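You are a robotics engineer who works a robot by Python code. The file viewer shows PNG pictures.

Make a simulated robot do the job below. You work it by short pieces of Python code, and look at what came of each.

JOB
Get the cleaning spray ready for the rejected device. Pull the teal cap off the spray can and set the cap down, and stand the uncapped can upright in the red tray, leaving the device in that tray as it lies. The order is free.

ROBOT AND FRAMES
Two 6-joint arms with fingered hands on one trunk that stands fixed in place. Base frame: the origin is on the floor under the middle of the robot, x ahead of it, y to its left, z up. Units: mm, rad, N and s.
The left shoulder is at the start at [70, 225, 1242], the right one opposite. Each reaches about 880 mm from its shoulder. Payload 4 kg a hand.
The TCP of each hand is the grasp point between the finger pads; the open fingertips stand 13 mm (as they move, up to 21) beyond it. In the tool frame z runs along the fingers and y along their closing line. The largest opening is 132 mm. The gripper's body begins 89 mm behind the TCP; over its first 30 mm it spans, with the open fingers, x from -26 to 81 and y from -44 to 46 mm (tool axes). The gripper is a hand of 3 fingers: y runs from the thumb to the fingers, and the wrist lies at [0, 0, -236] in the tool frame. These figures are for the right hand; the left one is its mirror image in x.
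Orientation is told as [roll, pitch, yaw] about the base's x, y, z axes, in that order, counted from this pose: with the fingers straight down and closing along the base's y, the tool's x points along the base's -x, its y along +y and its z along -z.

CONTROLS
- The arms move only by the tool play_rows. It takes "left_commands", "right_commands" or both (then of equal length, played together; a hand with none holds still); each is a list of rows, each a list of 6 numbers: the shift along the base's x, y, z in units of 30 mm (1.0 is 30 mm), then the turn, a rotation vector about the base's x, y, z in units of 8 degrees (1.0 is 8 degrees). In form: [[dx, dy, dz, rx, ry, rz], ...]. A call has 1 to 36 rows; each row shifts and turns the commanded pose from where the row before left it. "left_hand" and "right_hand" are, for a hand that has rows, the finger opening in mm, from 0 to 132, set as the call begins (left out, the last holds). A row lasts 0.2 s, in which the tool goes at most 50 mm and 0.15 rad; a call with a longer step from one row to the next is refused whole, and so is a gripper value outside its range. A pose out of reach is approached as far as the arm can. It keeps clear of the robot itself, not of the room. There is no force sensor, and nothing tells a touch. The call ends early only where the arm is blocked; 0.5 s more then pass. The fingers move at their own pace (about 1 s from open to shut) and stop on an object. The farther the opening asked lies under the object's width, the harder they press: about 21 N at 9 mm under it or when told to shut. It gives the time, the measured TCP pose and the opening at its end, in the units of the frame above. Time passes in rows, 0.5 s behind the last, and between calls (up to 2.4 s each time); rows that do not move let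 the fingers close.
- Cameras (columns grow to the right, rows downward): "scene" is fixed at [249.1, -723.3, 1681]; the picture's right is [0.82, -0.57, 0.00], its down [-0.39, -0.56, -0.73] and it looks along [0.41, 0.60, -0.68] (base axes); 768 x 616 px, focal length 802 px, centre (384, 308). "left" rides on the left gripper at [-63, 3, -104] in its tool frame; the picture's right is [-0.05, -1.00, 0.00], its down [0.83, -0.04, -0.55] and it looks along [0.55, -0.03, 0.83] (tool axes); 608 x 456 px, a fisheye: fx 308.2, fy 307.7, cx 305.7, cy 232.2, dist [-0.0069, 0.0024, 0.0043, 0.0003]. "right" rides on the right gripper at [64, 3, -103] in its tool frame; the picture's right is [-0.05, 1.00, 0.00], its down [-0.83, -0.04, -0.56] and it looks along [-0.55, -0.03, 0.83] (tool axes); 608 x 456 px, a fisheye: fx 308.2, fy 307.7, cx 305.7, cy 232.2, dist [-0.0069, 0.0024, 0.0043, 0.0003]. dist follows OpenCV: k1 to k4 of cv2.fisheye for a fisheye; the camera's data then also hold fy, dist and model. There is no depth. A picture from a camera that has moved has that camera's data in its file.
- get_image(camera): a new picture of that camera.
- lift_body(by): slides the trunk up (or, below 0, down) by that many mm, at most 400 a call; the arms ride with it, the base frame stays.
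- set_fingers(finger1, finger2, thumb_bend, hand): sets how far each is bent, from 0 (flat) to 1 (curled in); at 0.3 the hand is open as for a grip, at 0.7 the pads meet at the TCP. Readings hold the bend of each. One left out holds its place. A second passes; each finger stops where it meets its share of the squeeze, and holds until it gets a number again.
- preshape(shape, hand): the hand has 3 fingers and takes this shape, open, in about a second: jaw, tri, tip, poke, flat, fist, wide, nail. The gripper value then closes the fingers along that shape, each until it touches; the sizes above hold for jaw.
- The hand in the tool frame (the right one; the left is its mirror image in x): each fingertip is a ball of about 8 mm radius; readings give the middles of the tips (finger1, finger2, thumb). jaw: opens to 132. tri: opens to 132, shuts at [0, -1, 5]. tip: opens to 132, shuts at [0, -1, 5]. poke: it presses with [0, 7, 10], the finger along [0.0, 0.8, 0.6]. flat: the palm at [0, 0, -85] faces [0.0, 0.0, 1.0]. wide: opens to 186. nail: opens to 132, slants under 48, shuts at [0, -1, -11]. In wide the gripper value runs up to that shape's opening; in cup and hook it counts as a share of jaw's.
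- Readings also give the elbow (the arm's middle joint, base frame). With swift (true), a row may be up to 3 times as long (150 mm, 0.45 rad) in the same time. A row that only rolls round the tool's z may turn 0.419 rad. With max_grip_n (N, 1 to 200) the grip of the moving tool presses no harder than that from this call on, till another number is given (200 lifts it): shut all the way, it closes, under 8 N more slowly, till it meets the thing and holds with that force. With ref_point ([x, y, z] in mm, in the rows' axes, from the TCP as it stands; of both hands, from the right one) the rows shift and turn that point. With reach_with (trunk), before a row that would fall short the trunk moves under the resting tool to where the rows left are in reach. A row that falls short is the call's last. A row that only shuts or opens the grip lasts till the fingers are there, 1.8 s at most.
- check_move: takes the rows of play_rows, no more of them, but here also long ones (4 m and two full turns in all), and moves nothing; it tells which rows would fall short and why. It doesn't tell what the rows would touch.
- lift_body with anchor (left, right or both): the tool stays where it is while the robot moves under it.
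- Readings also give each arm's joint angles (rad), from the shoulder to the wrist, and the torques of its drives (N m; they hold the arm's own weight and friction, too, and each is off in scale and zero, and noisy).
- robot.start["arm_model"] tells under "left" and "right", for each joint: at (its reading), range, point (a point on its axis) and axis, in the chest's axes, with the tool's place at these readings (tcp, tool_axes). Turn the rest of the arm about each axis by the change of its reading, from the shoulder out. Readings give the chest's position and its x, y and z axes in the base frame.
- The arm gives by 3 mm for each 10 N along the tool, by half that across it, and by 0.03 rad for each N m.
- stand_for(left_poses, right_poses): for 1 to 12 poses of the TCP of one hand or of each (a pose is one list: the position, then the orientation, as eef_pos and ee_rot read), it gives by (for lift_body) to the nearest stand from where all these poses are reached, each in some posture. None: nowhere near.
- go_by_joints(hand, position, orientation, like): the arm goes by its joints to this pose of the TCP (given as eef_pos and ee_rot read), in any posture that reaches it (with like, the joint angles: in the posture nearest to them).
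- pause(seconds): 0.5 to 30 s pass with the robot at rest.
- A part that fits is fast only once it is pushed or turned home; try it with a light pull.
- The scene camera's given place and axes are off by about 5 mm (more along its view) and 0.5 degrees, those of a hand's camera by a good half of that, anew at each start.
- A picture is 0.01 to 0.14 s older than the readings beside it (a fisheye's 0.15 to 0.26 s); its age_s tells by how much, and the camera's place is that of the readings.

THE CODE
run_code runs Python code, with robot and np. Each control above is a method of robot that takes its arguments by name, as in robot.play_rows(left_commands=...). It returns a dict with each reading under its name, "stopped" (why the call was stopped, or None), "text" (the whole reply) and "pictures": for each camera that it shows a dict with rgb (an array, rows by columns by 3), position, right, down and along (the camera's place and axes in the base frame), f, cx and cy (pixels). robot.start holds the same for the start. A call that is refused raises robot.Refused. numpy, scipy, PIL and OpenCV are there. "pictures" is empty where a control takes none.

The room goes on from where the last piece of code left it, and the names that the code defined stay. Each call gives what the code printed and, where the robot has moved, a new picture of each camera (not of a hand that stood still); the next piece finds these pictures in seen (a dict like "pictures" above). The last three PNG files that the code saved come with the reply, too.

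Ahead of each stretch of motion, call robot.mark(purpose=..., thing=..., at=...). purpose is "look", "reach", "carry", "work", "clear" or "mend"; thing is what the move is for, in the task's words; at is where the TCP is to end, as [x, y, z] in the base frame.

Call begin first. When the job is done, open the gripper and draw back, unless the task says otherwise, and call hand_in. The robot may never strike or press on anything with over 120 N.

Request:
begin()

```text
The code runs in /workdir/runs/start0.
time_s: 0.0
left_eef_pos: [546.5, 224.4, 1205.5]
left_ee_rot: [-0.001, 0.001, 0.001]
left_width: 131.9
left_shape: jaw
left_bend: [0.3, 0.3, 0.3]
left_fingertips: [[-11.5, 74.1, 5.0], [11.8, 73.5, 5.5], [-0.2, -75.0, 3.7]]
left_joint angles: [2.784, 0.0, 0.0, 1.566, 0.0, -1.199, 1.571]
left_joint torques: [12.56, 0.4, 0.69, -5.65, 0.05, 0.03, 0.05]
left_elbow: [214.2, 223.9, 1534.0]
right_eef_pos: [548.3, -225.5, 1240.3]
right_ee_rot: [-0.001, 0.002, 0.0]
right_width: 131.9
right_shape: jaw
right_bend: [0.3, 0.3, 0.3]
right_fingertips: [[11.7, 73.8, 5.5], [-12.6, 74.9, 5.2], [-0.5, -74.7, 3.9]]
right_joint angles: [2.808, 0.0, 0.0, 1.487, 0.0, -1.304, -1.571]
right_joint torques: [12.44, -0.57, 0.32, -7.01, 0.14, 0.04, 0.05]
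right_elbow: [203.6, -225.9, 1536.0]
trunk travel left (down, up): [-775.0, 65.0]
chest position: [23.5, -1.0, 1242.0]
chest axes: [[0.9998, 0.0, -0.0191], [0.0, 1.0, 0.0], [0.0191, 0.0, 0.9998]]
at 0 s; pictures: scene, right, left
```

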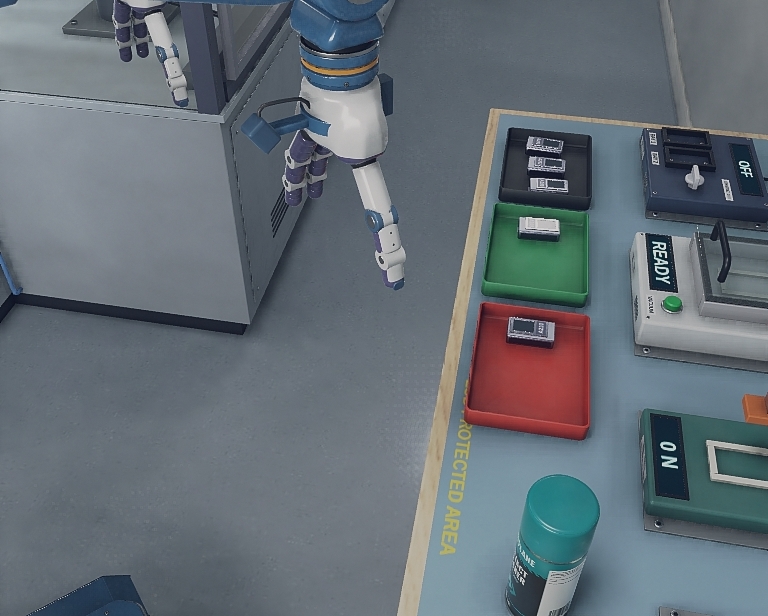

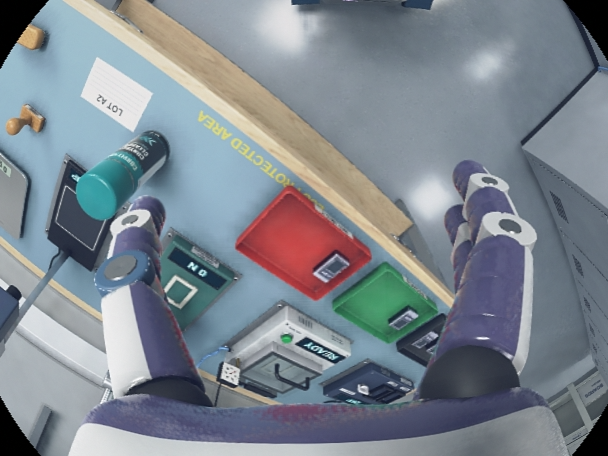

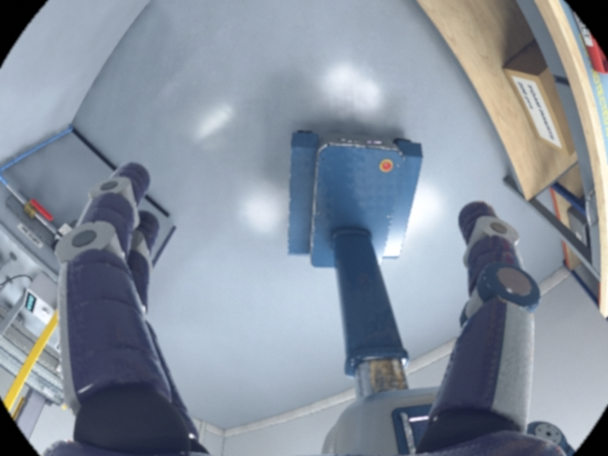

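```python
import numpy as np, cv2, json
from PIL import Image
print(robot.start.keys())
for k,p in robot.start['pictures'].items():
    print(k,{a:(b if a!='rgb' else b.shape) for a,b in p.items()})
print(robot.start['arm_model'])
S=robot.start['pictures']
Image.fromarray(S['scene']['rgb']).crop((400,280,768,616)).resize((1104,1008),Image.LANCZOS).save('a.png')
Image.fromarray(S['right']['rgb']).crop((0,30,400,330)).resize((1400,1050),Image.LANCZOS).save('b.png')
```

```text
dict_keys(['stopped', 'text', 'time_s', 'left_eef_pos', 'left_ee_rot', 'left_width', 'left_shape', 'left_bend', 'left_fingertips', 'left_joint angles', 'left_joint torques', 'left_elbow', 'right_eef_pos', 'right_ee_rot', 'right_width', 'right_shape', 'right_bend', 'right_fingertips', 'right_joint angles', 'right_joint torques', 'right_elbow', 'trunk travel left (down, up)', 'chest position', 'chest axes', 'pictures', 'arm_model'])
scene {'position': array([ 249.1, -723.3, 1681. ]), 'right': array([ 0.824 , -0.5666,  0.    ]), 'down': array([-0.3867, -0.5623, -0.7309]), 'along': array([ 0.4142,  0.6023, -0.6825]), 'f': 801.9, 'cx': 384.0, 'cy': 308.0, 'age_s': 0.125, 'rgb': (616, 768, 3)}
right {'position': array([ 483.2, -221.6, 1344.4]), 'right': array([5.190e-02, 9.986e-01, 7.000e-04]), 'down': array([ 0.8317, -0.0437,  0.5536]), 'along': array([ 0.5529, -0.0282, -0.8328]), 'f': 308.2, 'cx': 305.7, 'cy': 232.2, 'fy': 307.7, 'dist': array([-0.0069,  0.0024,  0.0043,  0.0003]), 'model': 'fisheye', 'age_s': 0.186, 'rgb': (456, 608, 3)}
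left {'position': array([ 611.1,  228.2, 1308.3]), 'right': array([ 0.0514, -0.9987, -0.0015]), 'down': array([-0.8303, -0.0436,  0.5557]), 'along': array([-0.555 , -0.0273, -0.8314]), 'f': 308.2, 'cx': 305.7, 'cy': 232.2, 'fy': 307.7, 'dist': array([-0.0069,  0.0024,  0.0043,  0.0003]), 'model': 'fisheye', 'age_s': 0.17, 'rgb': (456, 608, 3)}
{'left': {'at': [2.78363, 0.0, 0.0, 1.56626, 0.0, -1.19974, 1.5708], 'range': [[-1.15192, 2.96706], [-0.40143, 2.56563], [0.0, 0.0], [0.03491, 2.51327], [-2.86234, 2.86234], [-2.00713, 2.00713], [-3.00197, 3.00197]], 'point': [[46.2, 155.0, 1.3], [46.2, 225.0, 1.3], [78.4, 225.0, 92.6], [181.7, 225.0, 295.6], [287.5, 225.0, 290.6], [491.4, 225.0, 219.8], [493.5, 225.0, 164.8]], 'axis': [[0.0, -1.0, 0.0], [-0.9431, 0.0, 0.3324], [0.0, 0.0, 0.0], [0.0, 1.0, 0.0], [-0.9447, 0.0, 0.328], [0.0, -1.0, 0.0], [-0.0368, 0.0, 0.9993]], 'slides': [False, False, False, False, False, False, False], 'tcp': [500.1, 225.0, -16.4], 'tool_axes': [[-0.9993, 0.0, -0.0368], [0.0, 1.0, 0.0], [0.0368, 0.0, -0.9993]]}, 'right': {'at': [2.80876, 0.0, 0.0, 1.48737, 0.0, -1.30341, -1.5708], 'range': [[-1.15192, 2.96706], [-0.40143, 2.56563], [0.0, 0.0], [0.03491, 2.51327], [-2.86234, 2.86234], [-2.00713, 2.00713], [-3.00197, 3.00197]], 'point': [[46.2, -155.0, 1.3], [46.2, -225.0, 1.3], [76.1, -225.0, 93.4], [174.3, -225.0, 298.9], [280.1, -225.0, 304.9], [490.2, -225.0, 255.6], [492.2, -225.0, 200.6]], 'axis': [[0.0, -1.0, 0.0], [0.9512, 0.0, -0.3087], [0.0, 0.0, 0.0], [0.0, 1.0, 0.0], [0.9736, 0.0, -0.2284], [0.0, -1.0, 0.0], [0.0369, 0.0, -0.9993]], 'slides': [False, False, False, False, False, False, False], 'tcp': [498.9, -225.0, 19.4], 'tool_axes': [[-0.9993, 0.0, -0.0369], [0.0, 1.0, 0.0], [0.0369, 0.0, -0.9993]]}}
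at 0 s; pictures: a.png, b.png
```

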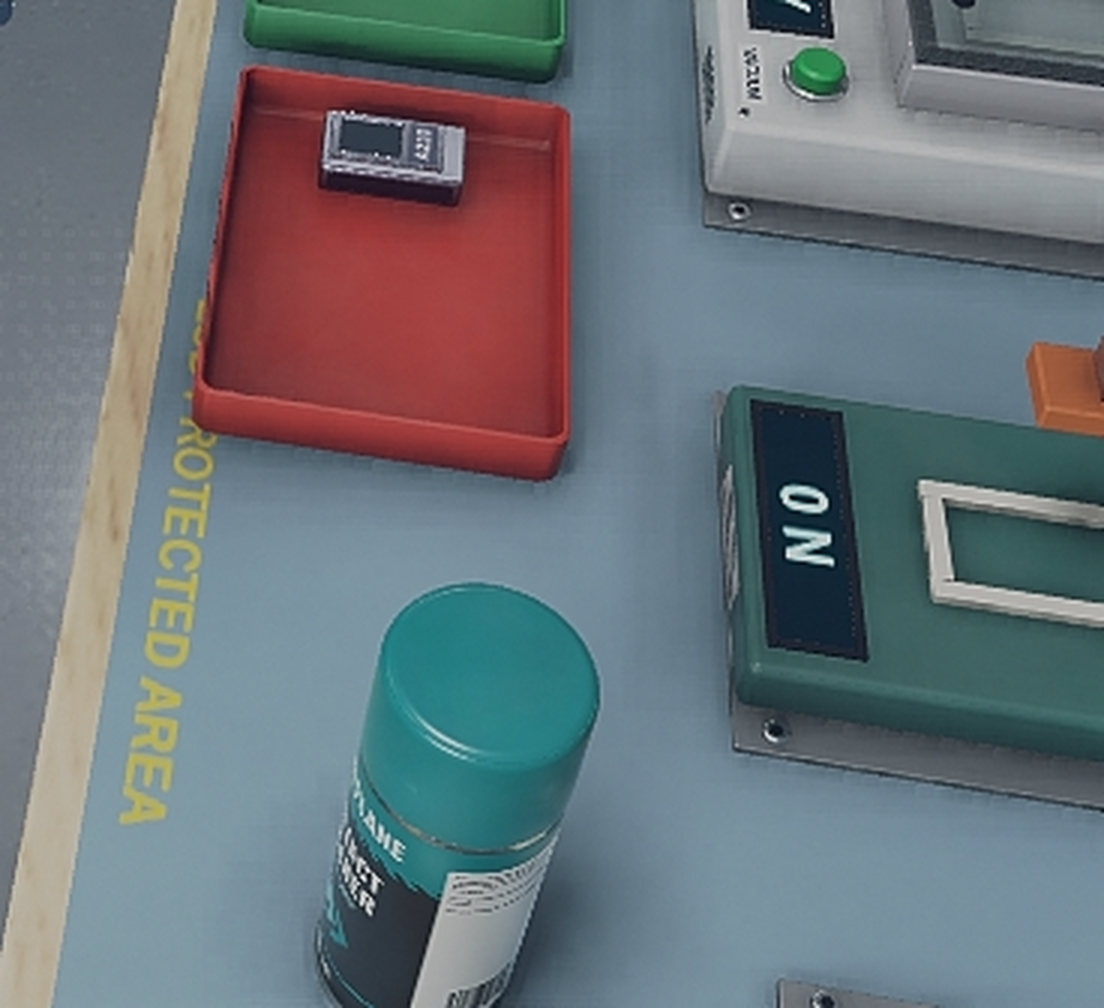

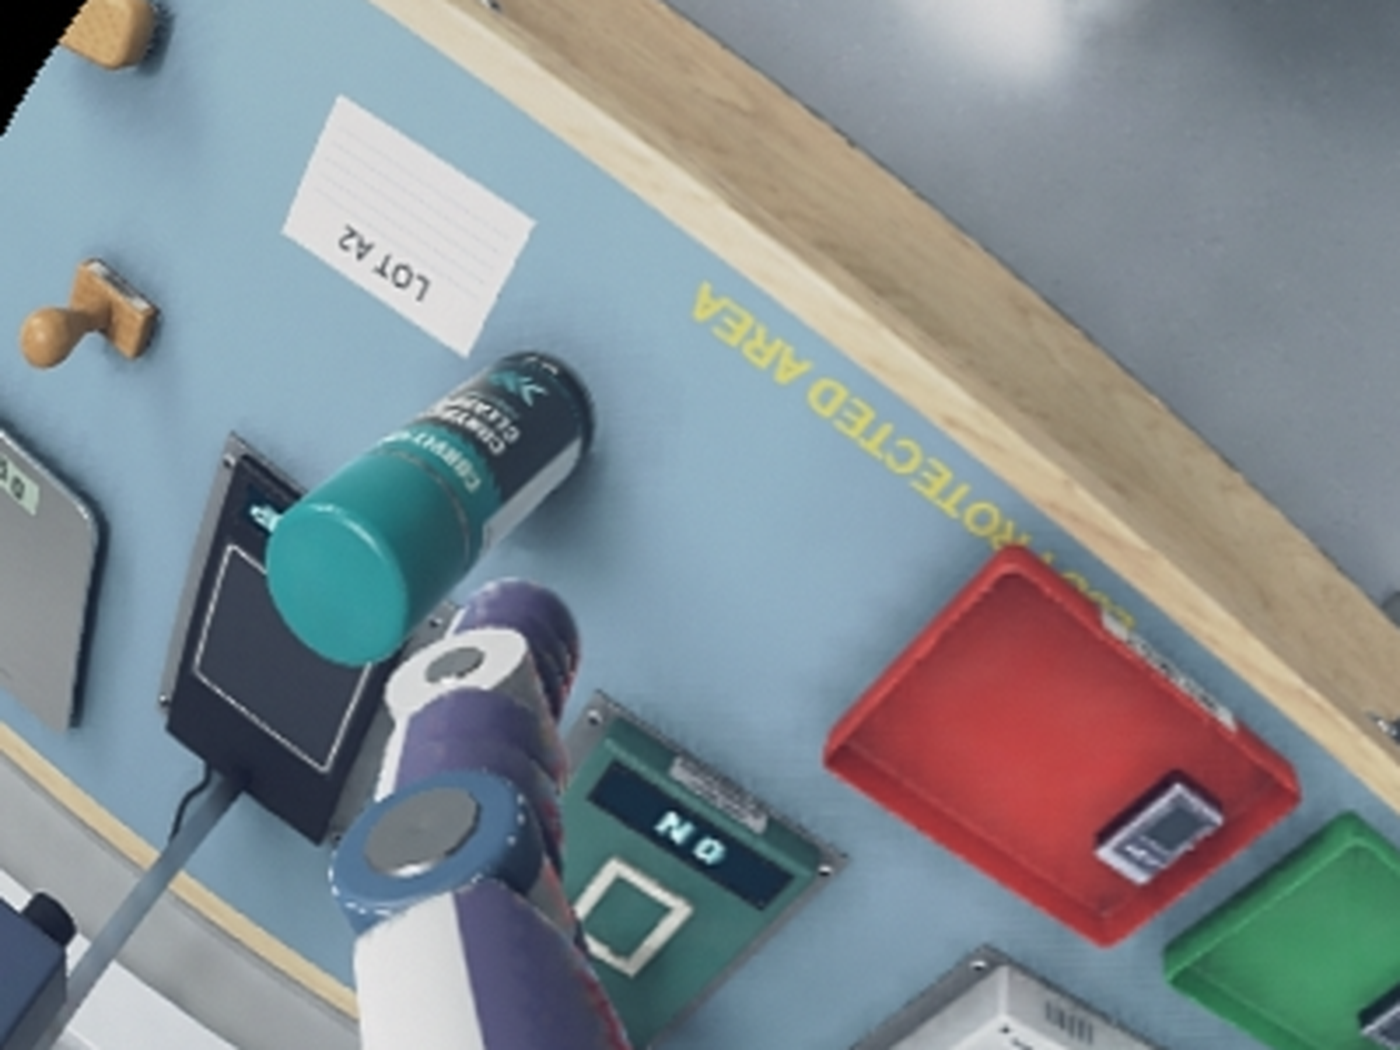

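```python
def ray(p,u,v):
    if p.get('model')=='fisheye':
        K=np.array([[p['f'],0,p['cx']],[0,p['fy'],p['cy']],[0,0,1.]])
        xd=(u-p['cx'])/p['f']; yd=(v-p['cy'])/p['fy']; td=np.hypot(xd,yd); t=td
        k=p['dist']
        for i in range(20):
            t=td/(1+k[0]*t**2+k[1]*t**4+k[2]*t**6+k[3]*t**8)
        d=np.array([np.sin(t)*xd/max(td,1e-9),np.sin(t)*yd/max(td,1e-9),np.cos(t)])
    else:
        d=np.array([(u-p['cx'])/p['f'],(v-p['cy'])/p['f'],1.])
    w=d[0]*np.array(p['right'])+d[1]*np.array(p['down'])+d[2]*np.array(p['along'])
    return np.array(p['position'],float),w/np.linalg.norm(w)
def proj(p,X):
    X=np.atleast_2d(X)-p['position']
    x=X@p['right'];y=X@p['down'];z=X@p['along']
    if p.get('model')=='fisheye':
        r=np.hypot(x,y);t=np.arctan2(r,z);k=p['dist']
        td=t*(1+k[0]*t**2+k[1]*t**4+k[2]*t**6+k[3]*t**8)
        return np.c_[p['cx']+p['f']*td*x/r,p['cy']+p['fy']*td*y/r]
    return np.c_[p['cx']+p['f']*x/z,p['cy']+p['f']*y/z]
def tri(*rs):
    A=np.zeros((3,3));b=np.zeros(3)
    for o,d in rs:
        M=np.eye(3)-np.outer(d,d);A+=M;b+=M@o
    X=np.linalg.solve(A,b)
    return X.round(1),[round(float(np.linalg.norm(np.cross(X-o,d))),1) for o,d in rs]
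def onz(p,u,v,z):
    o,d=ray(p,u,v);return (o+d*(z-o[2])/d[2]).round(1)
sc=S['scene'];rc=S['right']
A=lambda x,y:(400+(x+.5)/3-.5,280+(y+.5)/3-.5)
B=lambda x,y:((x+.5)/3.5-.5,30+(y+.5)/3.5-.5)
pairs={'captop':((490,672),(335,585)),
'tray near-left rim':((197,385),(1008,552)),
'tray near-right':((562,443),(828,752)),
'tray far-right':((568,108),(1108,942)),
'tray far-left':((244,69),(1298,790)),
'ON screw':((775,729),(594,716)),
'A text':((125,822),(697,315)),
'dev':((394,146),(1160,832)),
'white screw':((738,210),(978,965)),
'black screw':((822,1000),(436,622)),
}
for k,(a,b) in pairs.items():
    print(k,tri(ray(sc,*A(*a)),ray(rc,*B(*b))))
```

```text
captop (array([ 607.1, -481.1, 1064.9]), [2.2, 2.2])
tray near-left rim (array([ 684.2, -259.5,  924.3]), [4.1, 4.1])
tray near-right (array([ 793.3, -360.2,  913.2]), [3.5, 3.5])
tray far-right (array([ 934.7, -223. ,  914.5]), [3.8, 3.8])
tray far-left (array([ 822.5, -123.8,  922.8]), [3.5, 3.5])
ON screw (array([ 774.3, -493.3,  897.4]), [2.7, 2.7])
A text (array([ 562.7, -386.1,  894.7]), [5.7, 5.7])
dev (array([ 854.9, -193.4,  911.4]), [3.1, 3.1])
white screw (array([ 966.3, -302.7,  898.1]), [2.4, 2.4])
black screw (array([ 708.1, -573.4,  897.4]), [1.5, 1.5])
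at 0 s; pictures: none, as the robot has not moved
```

```python
from scipy.spatial.transform import Rotation as Rot
from scipy.optimize import least_squares
AM=robot.start['arm_model']
R0=np.diag([-1.,1,-1])
def rpy2R(r): return Rot.from_euler('xyz',r).as_matrix()@R0
def R2rpy(R): return Rot.from_matrix(R@R0.T).as_euler('xyz')
chestP=np.array(robot.start['chest position']);chestR=np.array(robot.start['chest axes']).T
def fk(h,q,full=False):
    m=AM[h];R=np.eye(3);t=np.zeros(3);pts=[]
    for i in range(7):
        p=np.array(m['point'][i]);a=np.array(m['axis'][i])
        pts.append(chestP+chestR@(R@p+t))
        if np.linalg.norm(a)<.5: continue
        Ri=Rot.from_rotvec(a/np.linalg.norm(a)*(q[i]-m['at'][i])).as_matrix()
        t=R@(p-Ri@p)+t;R=R@Ri
    P=chestP+chestR@(R@np.array(m['tcp'])+t);Rt=chestR@R@np.array(m['tool_axes']).T
    return (P,Rt,pts) if full else (P,Rt)
def ik(h,P,R,q0):
    rg=np.array(AM[h]['range']);idx=[0,1,3,4,5,6]
    def f(x):
        q=np.zeros(7);q[idx]=x;p,r=fk(h,q)
        return np.r_[p-P,200*Rot.from_matrix(r@R.T).as_rotvec()]
    s=least_squares(f,np.clip(np.array(q0)[idx],rg[idx,0]+1e-4,rg[idx,1]-1e-4),bounds=(rg[idx,0],rg[idx,1]))
    q=np.zeros(7);q[idx]=s.x
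    return q.round(3),round(float(np.linalg.norm(s.fun)),1)
for h in('left','right'):
    print(h,fk(h,robot.start[h+'_joint angles'])[0].round(1),robot.start[h+'_eef_pos'])
def side(head,xup=True,tilt=0):
    a=np.radians(head);t=np.radians(tilt)
    z=np.array([np.cos(a)*np.cos(t),np.sin(a)*np.cos(t),-np.sin(t)])
    x=np.array([np.cos(a)*np.sin(t),np.sin(a)*np.sin(t),np.cos(t)])*(1 if xup else -1)
    return np.c_[x,np.cross(z,x),z]
for P,hd in [((630,-345,925),-60),((790,-217,960),-56),((770,-240,960),-60),((607,-481,960),-60)]:
    print(P,robot.stand_for(left_poses=[list(P)+list(R2rpy(side(hd,False)))])['text'])
def circle(c,r,z,n=90):
    a=np.linspace(0,2*np.pi,n);return np.c_[c[0]+r*np.cos(a),c[1]+r*np.sin(a),np.full(n,z)]
def overlay(p,curves,box,s,name,col=(255,255,0)):
    im=np.array(Image.fromarray(p['rgb']).crop(box).resize((int((box[2]-box[0])*s),int((box[3]-box[1])*s)),Image.LANCZOS))
    for c in curves:
        uv=(proj(p,c)-box[:2]+.5)*s-.5
        for u,v in uv: cv2.circle(im,(int(round(u)),int(round(v))),1,col,-1)
    Image.fromarray(im).save(name)
cv=[circle((607,-481),32.5,z) for z in(1065,1015,894)]
overlay(sc,cv,(480,460,630,616),7,'a.png');overlay(rc,cv,(60,110,190,240),8,'b.png')
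```

```text
left [ 523.5  224.  1216.3] [546.5, 224.4, 1205.5]
right [ 522.6 -226.  1251.6] [548.3, -225.5, 1240.3]
solution.py:74: UserWarning: Gimbal lock detected. Setting third angle to zero since it is not possible to uniquely determine all angles.
(630, -345, 925) by: None
(790, -217, 960) by: None
(770, -240, 960) by: None
(607, -481, 960) by: None
at 0 s; pictures: scene, a.png, b.png
```

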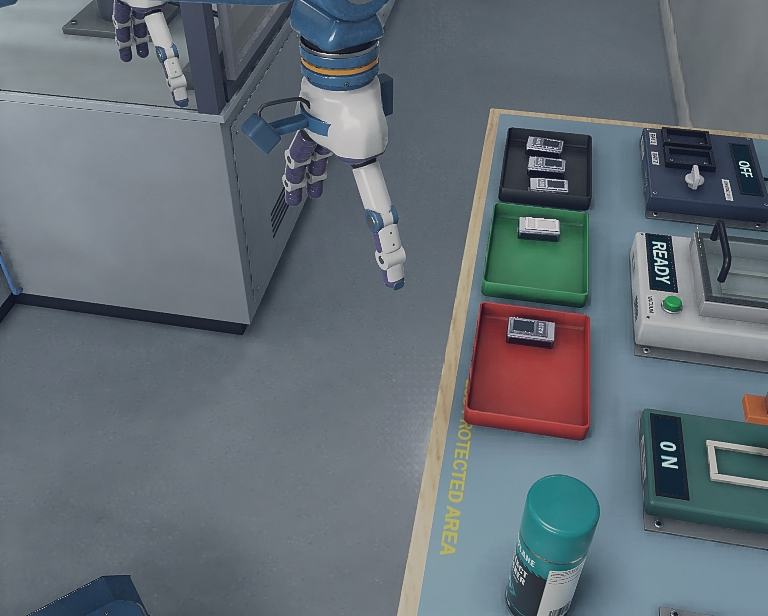

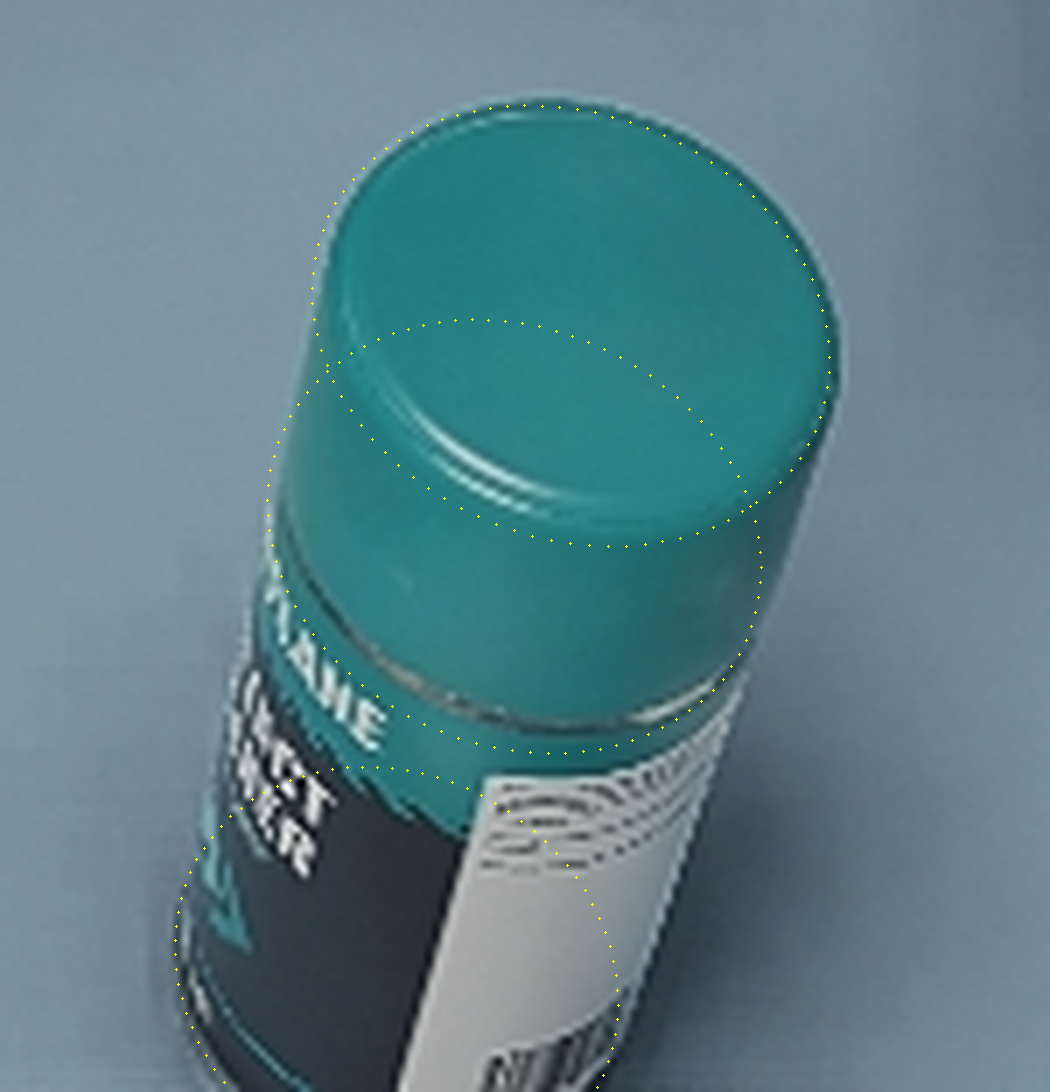

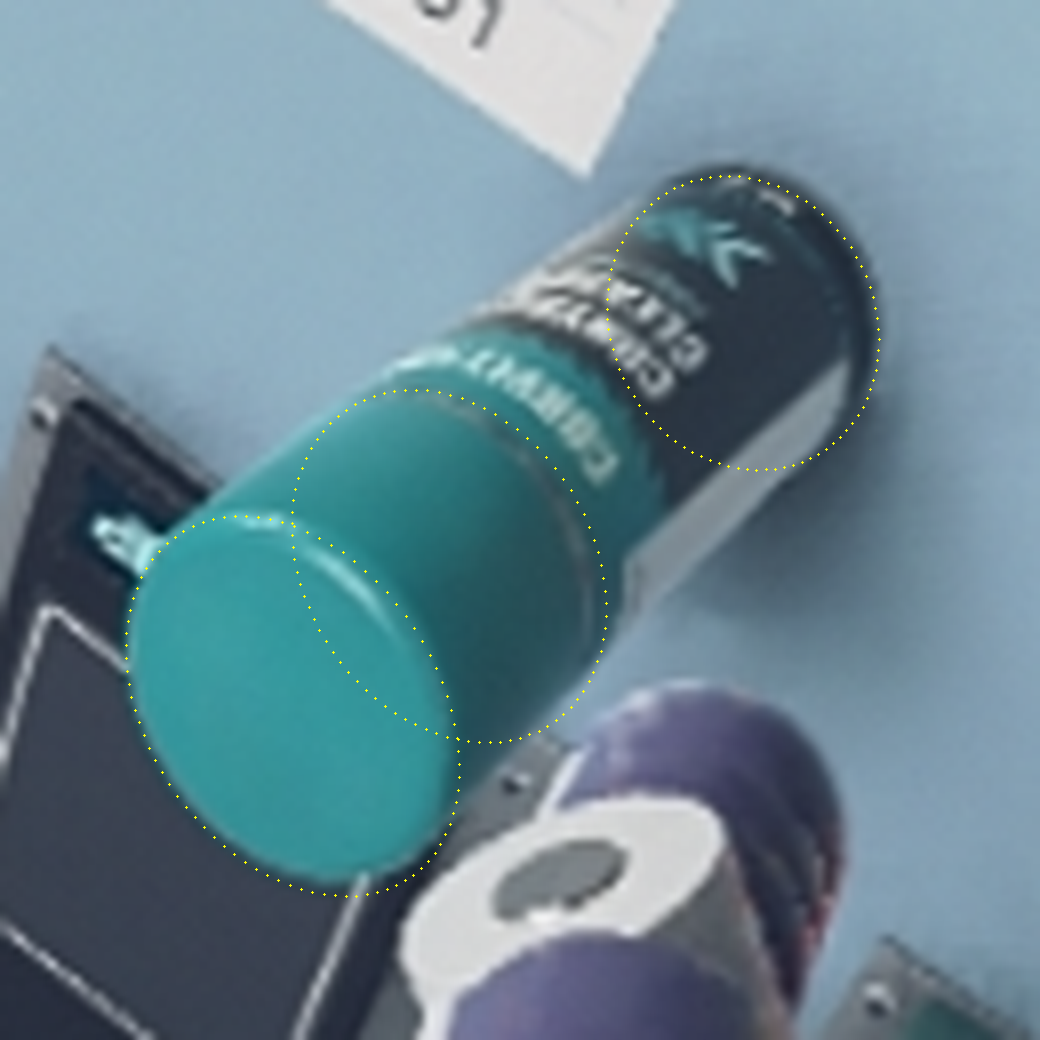

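```python
def pose(r,h): return np.array(r[h+'_eef_pos'],float),rpy2R(r[h+'_ee_rot'])
def tips(r,h):
    P,R=pose(r,h);return P+np.array(r[h+'_fingertips'])@R.T
r=robot.start
P,R=pose(r,'right')
cv=[tips(r,'right'),tips(r,'left'),np.array([P+R@[0,0,z] for z in np.arange(-236,1,10)])]
overlay(sc,cv,(80,0,460,320),3,'a.png',(255,0,0))
overlay(rc,[tips(r,'right')],(0,0,608,456),2,'b.png',(255,0,0))
overlay(S['left'],[tips(r,'left')],(0,0,608,456),2,'c.png',(255,0,0))
# empirical correction of the chest pose for planning only
chestR=Rot.from_rotvec([0,0.0369,0]).as_matrix();chestP=np.array([47.5,-0.5,1240.])
for h in('left','right'):
    print(h,fk(h,r[h+'_joint angles'])[0].round(1),r[h+'_eef_pos'])
qL=r['left_joint angles'];qR=r['right_joint angles']
print('R cap',ik('right',[607,-481,1052],R0,qR))
for H in([560,-140],[560,-110],[600,-130]):
  print(H,'R',ik('right',H+[1120],R0,qR),ik('right',H+[1200],R0,qR))
  for hd in(-70,-80,-90):
    print('   L',hd,ik('left',H+[1000],side(hd,True),qL),ik('left',H+[1000],side(hd,False),[2,0,0,1.2,1,-1.2,0]))
Rt=Rot.from_rotvec([0,-np.radians(28),0]).as_matrix()@R0
print('tray',ik('right',[775,-275,1000],Rt,qR))
print(robot.stand_for(right_poses=[[607,-481,1052,0,0,0],[560,-130,1120,0,0,0],[560,-130,1200,0,0,0],[775,-275,1000]+list(R2rpy(Rt)),[620,-420,925,0,0,0]],left_poses=[[560,-130,1000]+list(R2rpy(side(-80,True,1)))])['text'])
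```

```text
left [ 546.9  224.5 1205.4] [546.5, 224.4, 1205.5]
right [ 546.7 -225.5 1240.8] [548.3, -225.5, 1240.3]
R cap (array([ 2.307,  0.548,  0.   ,  1.111, -0.389, -1.131, -1.829]), 0.0)
[560, -140] R (array([ 2.644, -0.252,  0.   ,  1.603,  0.257, -1.024, -1.58 ]), 0.0) (array([ 2.734, -0.226,  0.   ,  1.479,  0.218, -1.234, -1.549]), 0.0)
   L -70 (array([ 1.876, -0.401,  0.   ,  1.614,  2.279, -1.526,  1.811]), 11.8) (array([ 1.877, -0.401,  0.   ,  1.615,  2.278, -1.526, -1.33 ]), 11.8)
   L -80 (array([ 1.862, -0.365,  0.   ,  1.519,  2.101, -1.497,  1.885]), 0.0) (array([ 1.862, -0.365,  0.   ,  1.519,  2.101, -1.497, -1.256]), 0.0)
   L -90 (array([ 1.799, -0.306,  0.   ,  1.336,  1.869, -1.501,  2.006]), 0.0) (array([ 1.799, -0.306,  0.   ,  1.336,  1.869, -1.501, -1.136]), 0.0)
[560, -110] R (array([ 2.642, -0.335,  0.   ,  1.574,  0.335, -1.05 , -1.572]), 0.0) (array([ 2.728, -0.3  ,  0.   ,  1.449,  0.286, -1.257, -1.533]), 0.0)
   L -70 (array([ 1.908, -0.369,  0.   ,  1.7  ,  2.279, -1.547,  1.774]), 0.0) (array([ 1.909, -0.369,  0.   ,  1.7  ,  2.279, -1.547, -1.367]), 0.0)
   L -80 (array([ 1.866, -0.288,  0.   ,  1.553,  2.026, -1.515,  1.86 ]), 0.0) (array([ 1.866, -0.288,  0.   ,  1.554,  2.026, -1.516, -1.282]), 0.0)
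   L -90 (array([ 1.808, -0.239,  0.   ,  1.372,  1.805, -1.524,  1.984]), 0.0) (array([ 1.808, -0.239,  0.   ,  1.372,  1.805, -1.524, -1.158]), 0.0)
[600, -130] R (array([ 2.523, -0.237,  0.   ,  1.399,  0.214, -1.101, -1.526]), 0.0) (array([ 2.598, -0.216,  0.   ,  1.266,  0.189, -1.308, -1.504]), 0.0)
   L -70 (array([ 1.861, -0.366,  0.   ,  1.517,  2.27 , -1.444,  1.869]), 0.0) (array([ 1.862, -0.366,  0.   ,  1.517,  2.27 , -1.444, -1.272]), 0.0)
   L -80 (array([ 1.803, -0.293,  0.   ,  1.35 ,  2.017, -1.436,  1.982]), 0.0) (array([ 1.803, -0.293,  0.   ,  1.35 ,  2.017, -1.436, -1.16 ]), 0.0)
   L -90 (array([ 1.721, -0.246,  0.   ,  1.132,  1.794, -1.467,  2.131]), 0.0) (array([ 1.722, -0.246,  0.   ,  1.132,  1.795, -1.467, -1.011]), 0.0)
tray (array([ 2.095,  0.102,  0.   ,  1.126, -0.004, -0.462, -1.669]), 0.0)
by: 0.0
at 0 s; pictures: scene, a.png, b.png, c.png
```

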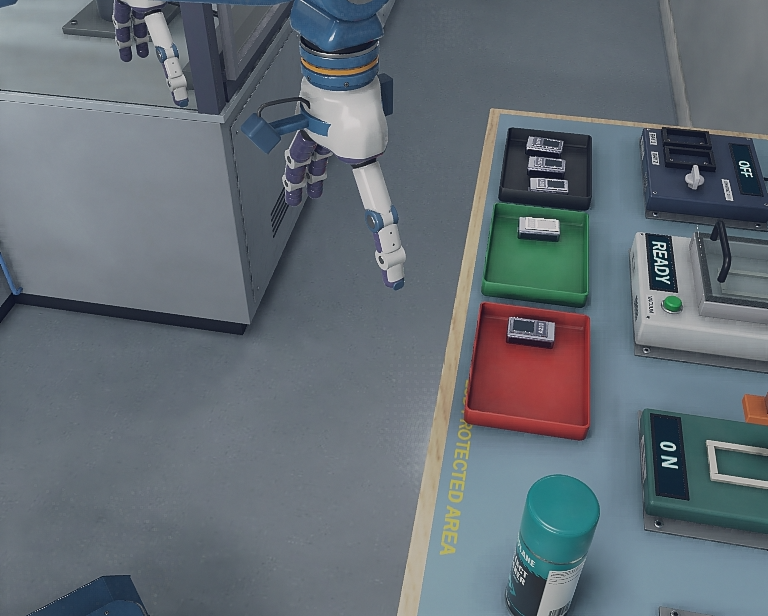

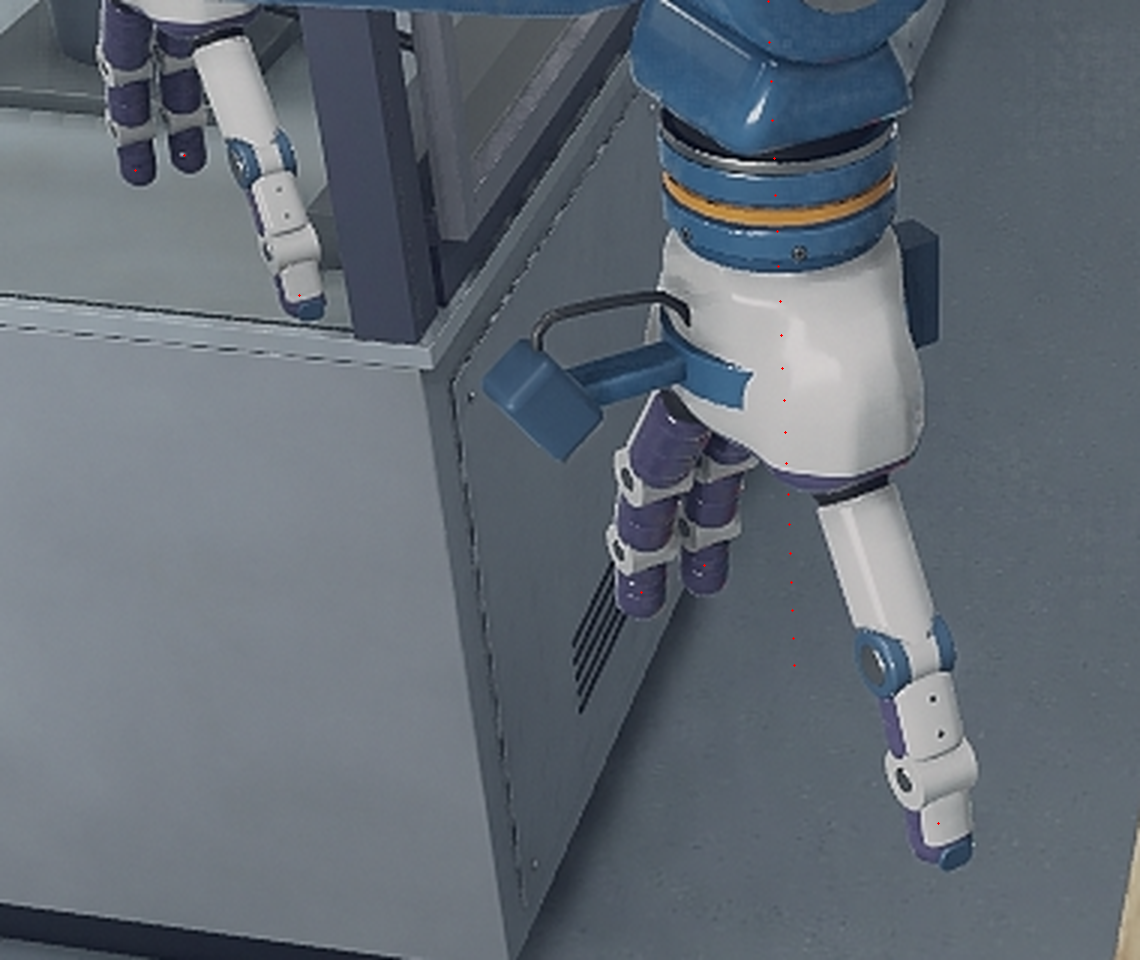

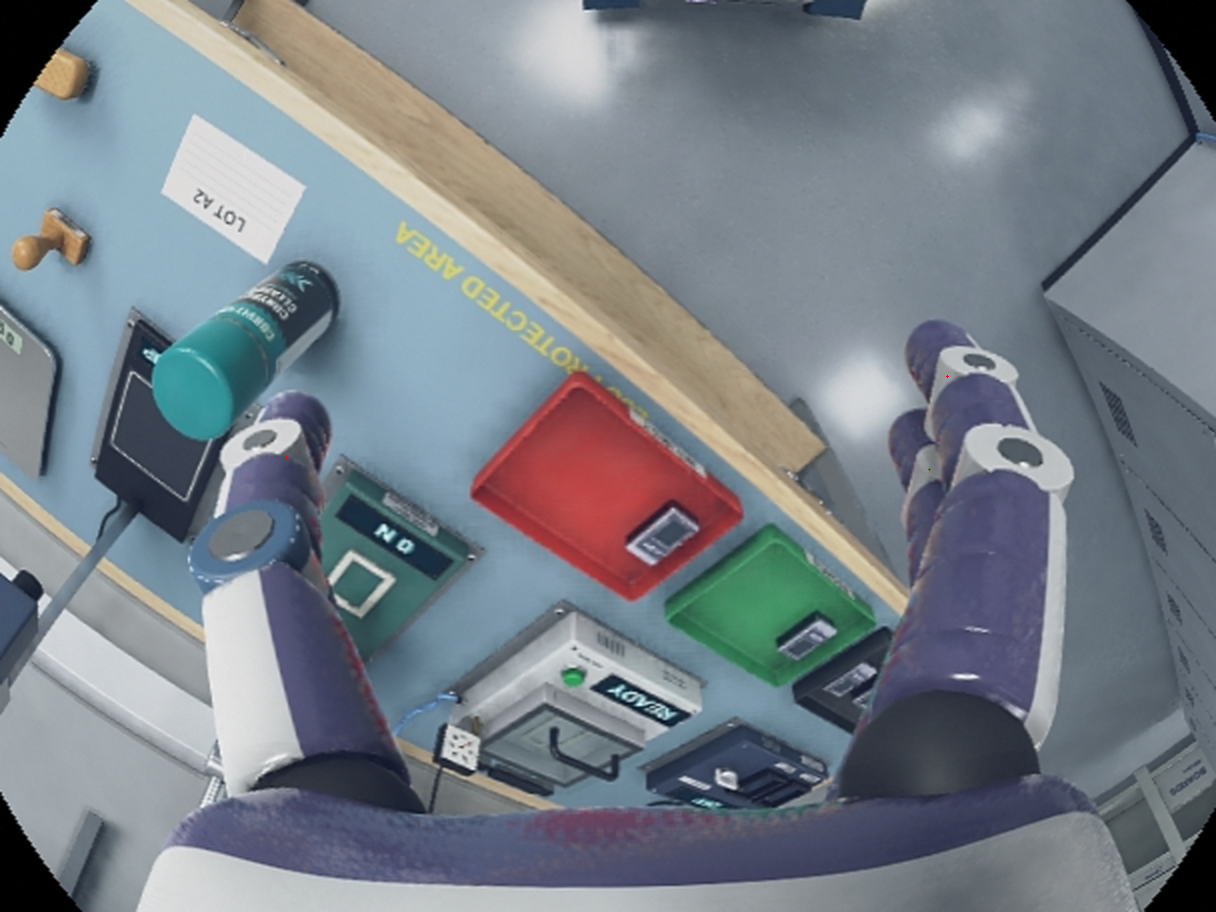

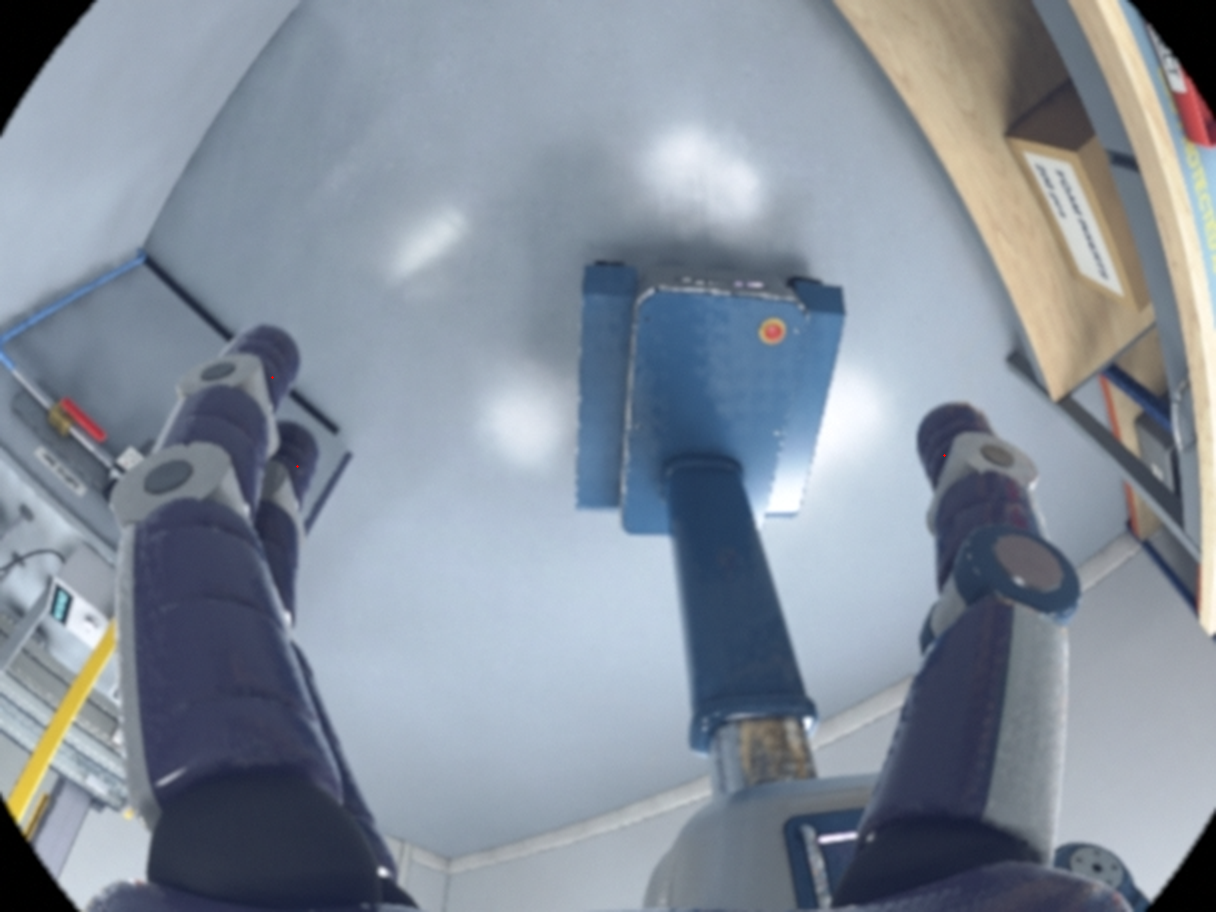

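```python
import warnings;warnings.filterwarnings('ignore')
cmd={'right':(np.array([548.,-225.3,1240.5]),R0.copy()),'left':(np.array([546.7,224.5,1205.5]),R0.copy())}
def ease(n,ramp=3,start=True,end=True):
    v=np.ones(n)
    for i in range(min(ramp,n)):
        w=(i+.6)/(ramp+.6)
        if start: v[i]=min(v[i],w)
        if end: v[n-1-i]=min(v[n-1-i],w)
    return np.r_[0,np.cumsum(v)/v.sum()]
def bez(pts,t):
    p=np.array(pts,float)
    while len(p)>1: p=p[:-1]*(1-t)+p[1:]*t
    return p[0]
def path(h,pts,R1,n,ramp=3,rot=(0,1),frm=None,start=True,end=True):
    P0,Ra=frm if frm is not None else cmd[h]
    if R1 is None: R1=Ra
    cp=[P0]+[np.array(p,float) for p in pts]
    T=np.linspace(0,1,400);C=np.array([bez(cp,t) for t in T])
    L=np.r_[0,np.cumsum(np.linalg.norm(np.diff(C,axis=0),axis=1))]+T*1e-6;L/=L[-1]
    rv=Rot.from_matrix(R1@Ra.T).as_rotvec();out=[]
    for s in ease(n,ramp,start,end)[1:]:
        f=np.clip((s-rot[0])/(rot[1]-rot[0]),0,1)
        out.append((bez(cp,np.interp(s,L,T)),Rot.from_rotvec(rv*f).as_matrix()@Ra))
    return out
def torows(h,ps):
    P,R=cmd[h];rows=[]
    for p,r_ in ps:
        rows.append([float(x) for x in np.r_[(p-P)/30,Rot.from_matrix(r_@R.T).as_rotvec()/np.radians(8)]]);P,R=p,r_
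    return rows
def stats(h,ps):
    a=np.array(torows(h,ps));return len(a),round(np.linalg.norm(a[:,:3],axis=1).max()*30,1),round(np.linalg.norm(a[:,3:],axis=1).max()*np.radians(8),3)
def show(r):
    print('t',r['time_s'],'stopped',r['stopped'])
    for h in('left','right'):
        print(h,r[h+'_eef_pos'],r[h+'_ee_rot'],'w',r[h+'_width'],'tips',r[h+'_fingertips'],'q',r[h+'_joint angles'],'tq',r[h+'_joint torques'])
        P,R=pose(r,h);print('   err',(P-cmd[h][0]).round(1),np.degrees(Rot.from_matrix(R@cmd[h][1].T).as_rotvec()).round(1))
def play(right=None,left=None,**kw):
    global last
    a={}
    if right is not None: a['right_commands']=torows('right',right)
    if left is not None: a['left_commands']=torows('left',left)
    last=robot.play_rows(**a,**kw)
    if right is not None: cmd['right']=right[-1]
    if left is not None: cmd['left']=left[-1]
    show(last);return last
def check(right=None,left=None):
    a={}
    if right is not None: a['right_commands']=torows('right',right);print(stats('right',right))
    if left is not None: a['left_commands']=torows('left',left);print(stats('left',left))
    print(robot.check_move(**a)['text'])
ps=path('right',[[606,-470,1200],[607,-481,1112]],R0,11)
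check(right=ps)
robot.mark(purpose='reach',thing='teal cap of the spray can',at=[607,-481,1112])
r=play(right=ps,right_hand=96)
```

```text
(11, np.float64(40.1), np.float64(0.0))
every row is in reach
right fingertips at the last pose, as now bent (base frame): [[592.0, -407.0, 1107.0], [616.0, -407.0, 1107.0], [604.0, -556.0, 1108.0]]
t 3.4 stopped None
left [546.9, 226.3, 1203.9] [-0.001, 0.003, 0.001] w 131.9 tips [[-11.5, 74.1, 5.0], [11.8, 73.5, 5.5], [-0.2, -75.0, 3.7]] q [2.782, 0.002, 0.0, 1.567, -0.002, -1.199, 1.571] tq [12.54, 0.18, 0.92, -5.49, 0.08, 0.09, 0.06]
   err [ 0.2  1.8 -1.6] [-0.1  0.2  0.1]
right [604.5, -480.1, 1112.8] [-0.001, 0.002, 0.0] w 95.5 tips [[12.5, 55.1, 6.3], [-11.8, 56.2, 5.5], [0.3, -57.5, 3.4]] q [2.396, 0.534, 0.0, 1.066, -0.396, -1.262, -1.833] tq [15.28, -6.48, 0.9, -6.87, 0.09, 0.0, 0.06]
   err [-2.5  0.9  0.8] [-0.1  0.1  0. ]
at 3 s; pictures: scene, right
```

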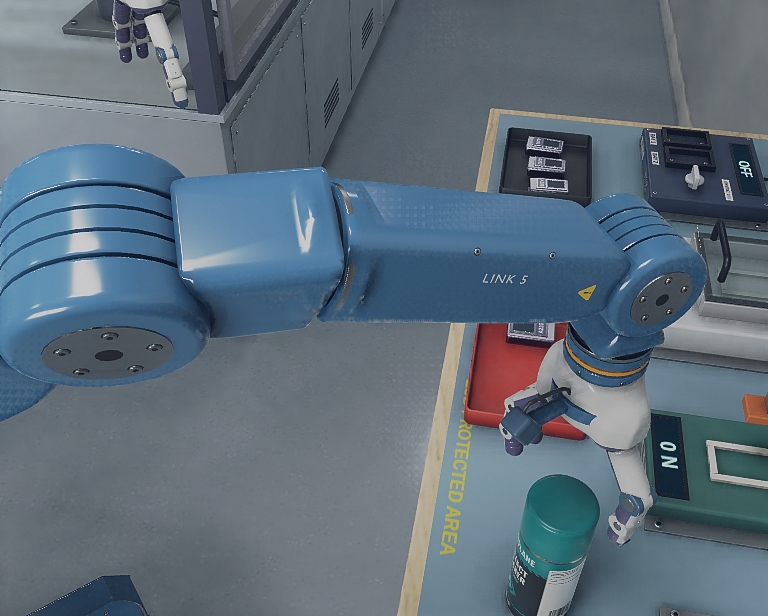

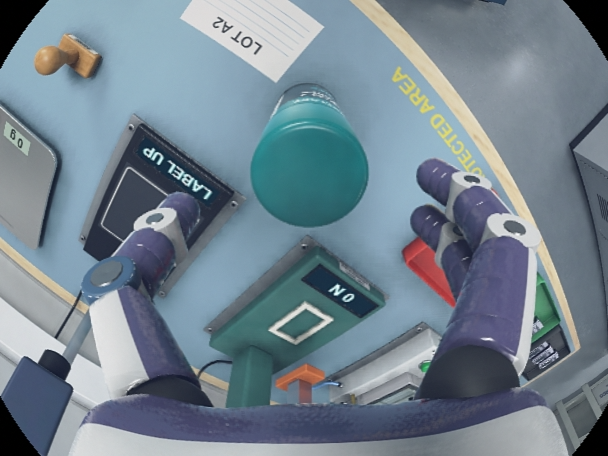

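```python
r1=seen['right'];s1=seen['scene'];st1=last
print({a:b for a,b in r1.items() if a!='rgb'})
cv=[circle((607,-481),31.7,z) for z in(1066,1021,894)]+[tips(last,'right')]
overlay(r1,cv,(150,60,490,260),4,'a.png')
overlay(r1,[],(0,0,608,456),2.5,'b.png')
overlay(s1,cv,(480,380,680,616),5,'c.png')
```

```text
{'position': array([ 540.5, -477.3, 1217. ]), 'right': array([5.230e-02, 9.986e-01, 7.000e-04]), 'down': array([ 0.8309, -0.044 ,  0.5547]), 'along': array([ 0.5539, -0.0285, -0.8321]), 'f': 308.2, 'cx': 305.7, 'cy': 232.2, 'fy': 307.7, 'dist': array([-0.0069,  0.0024,  0.0043,  0.0003]), 'model': 'fisheye', 'age_s': 0.181}
at 3 s; pictures: a.png, b.png, c.png
```

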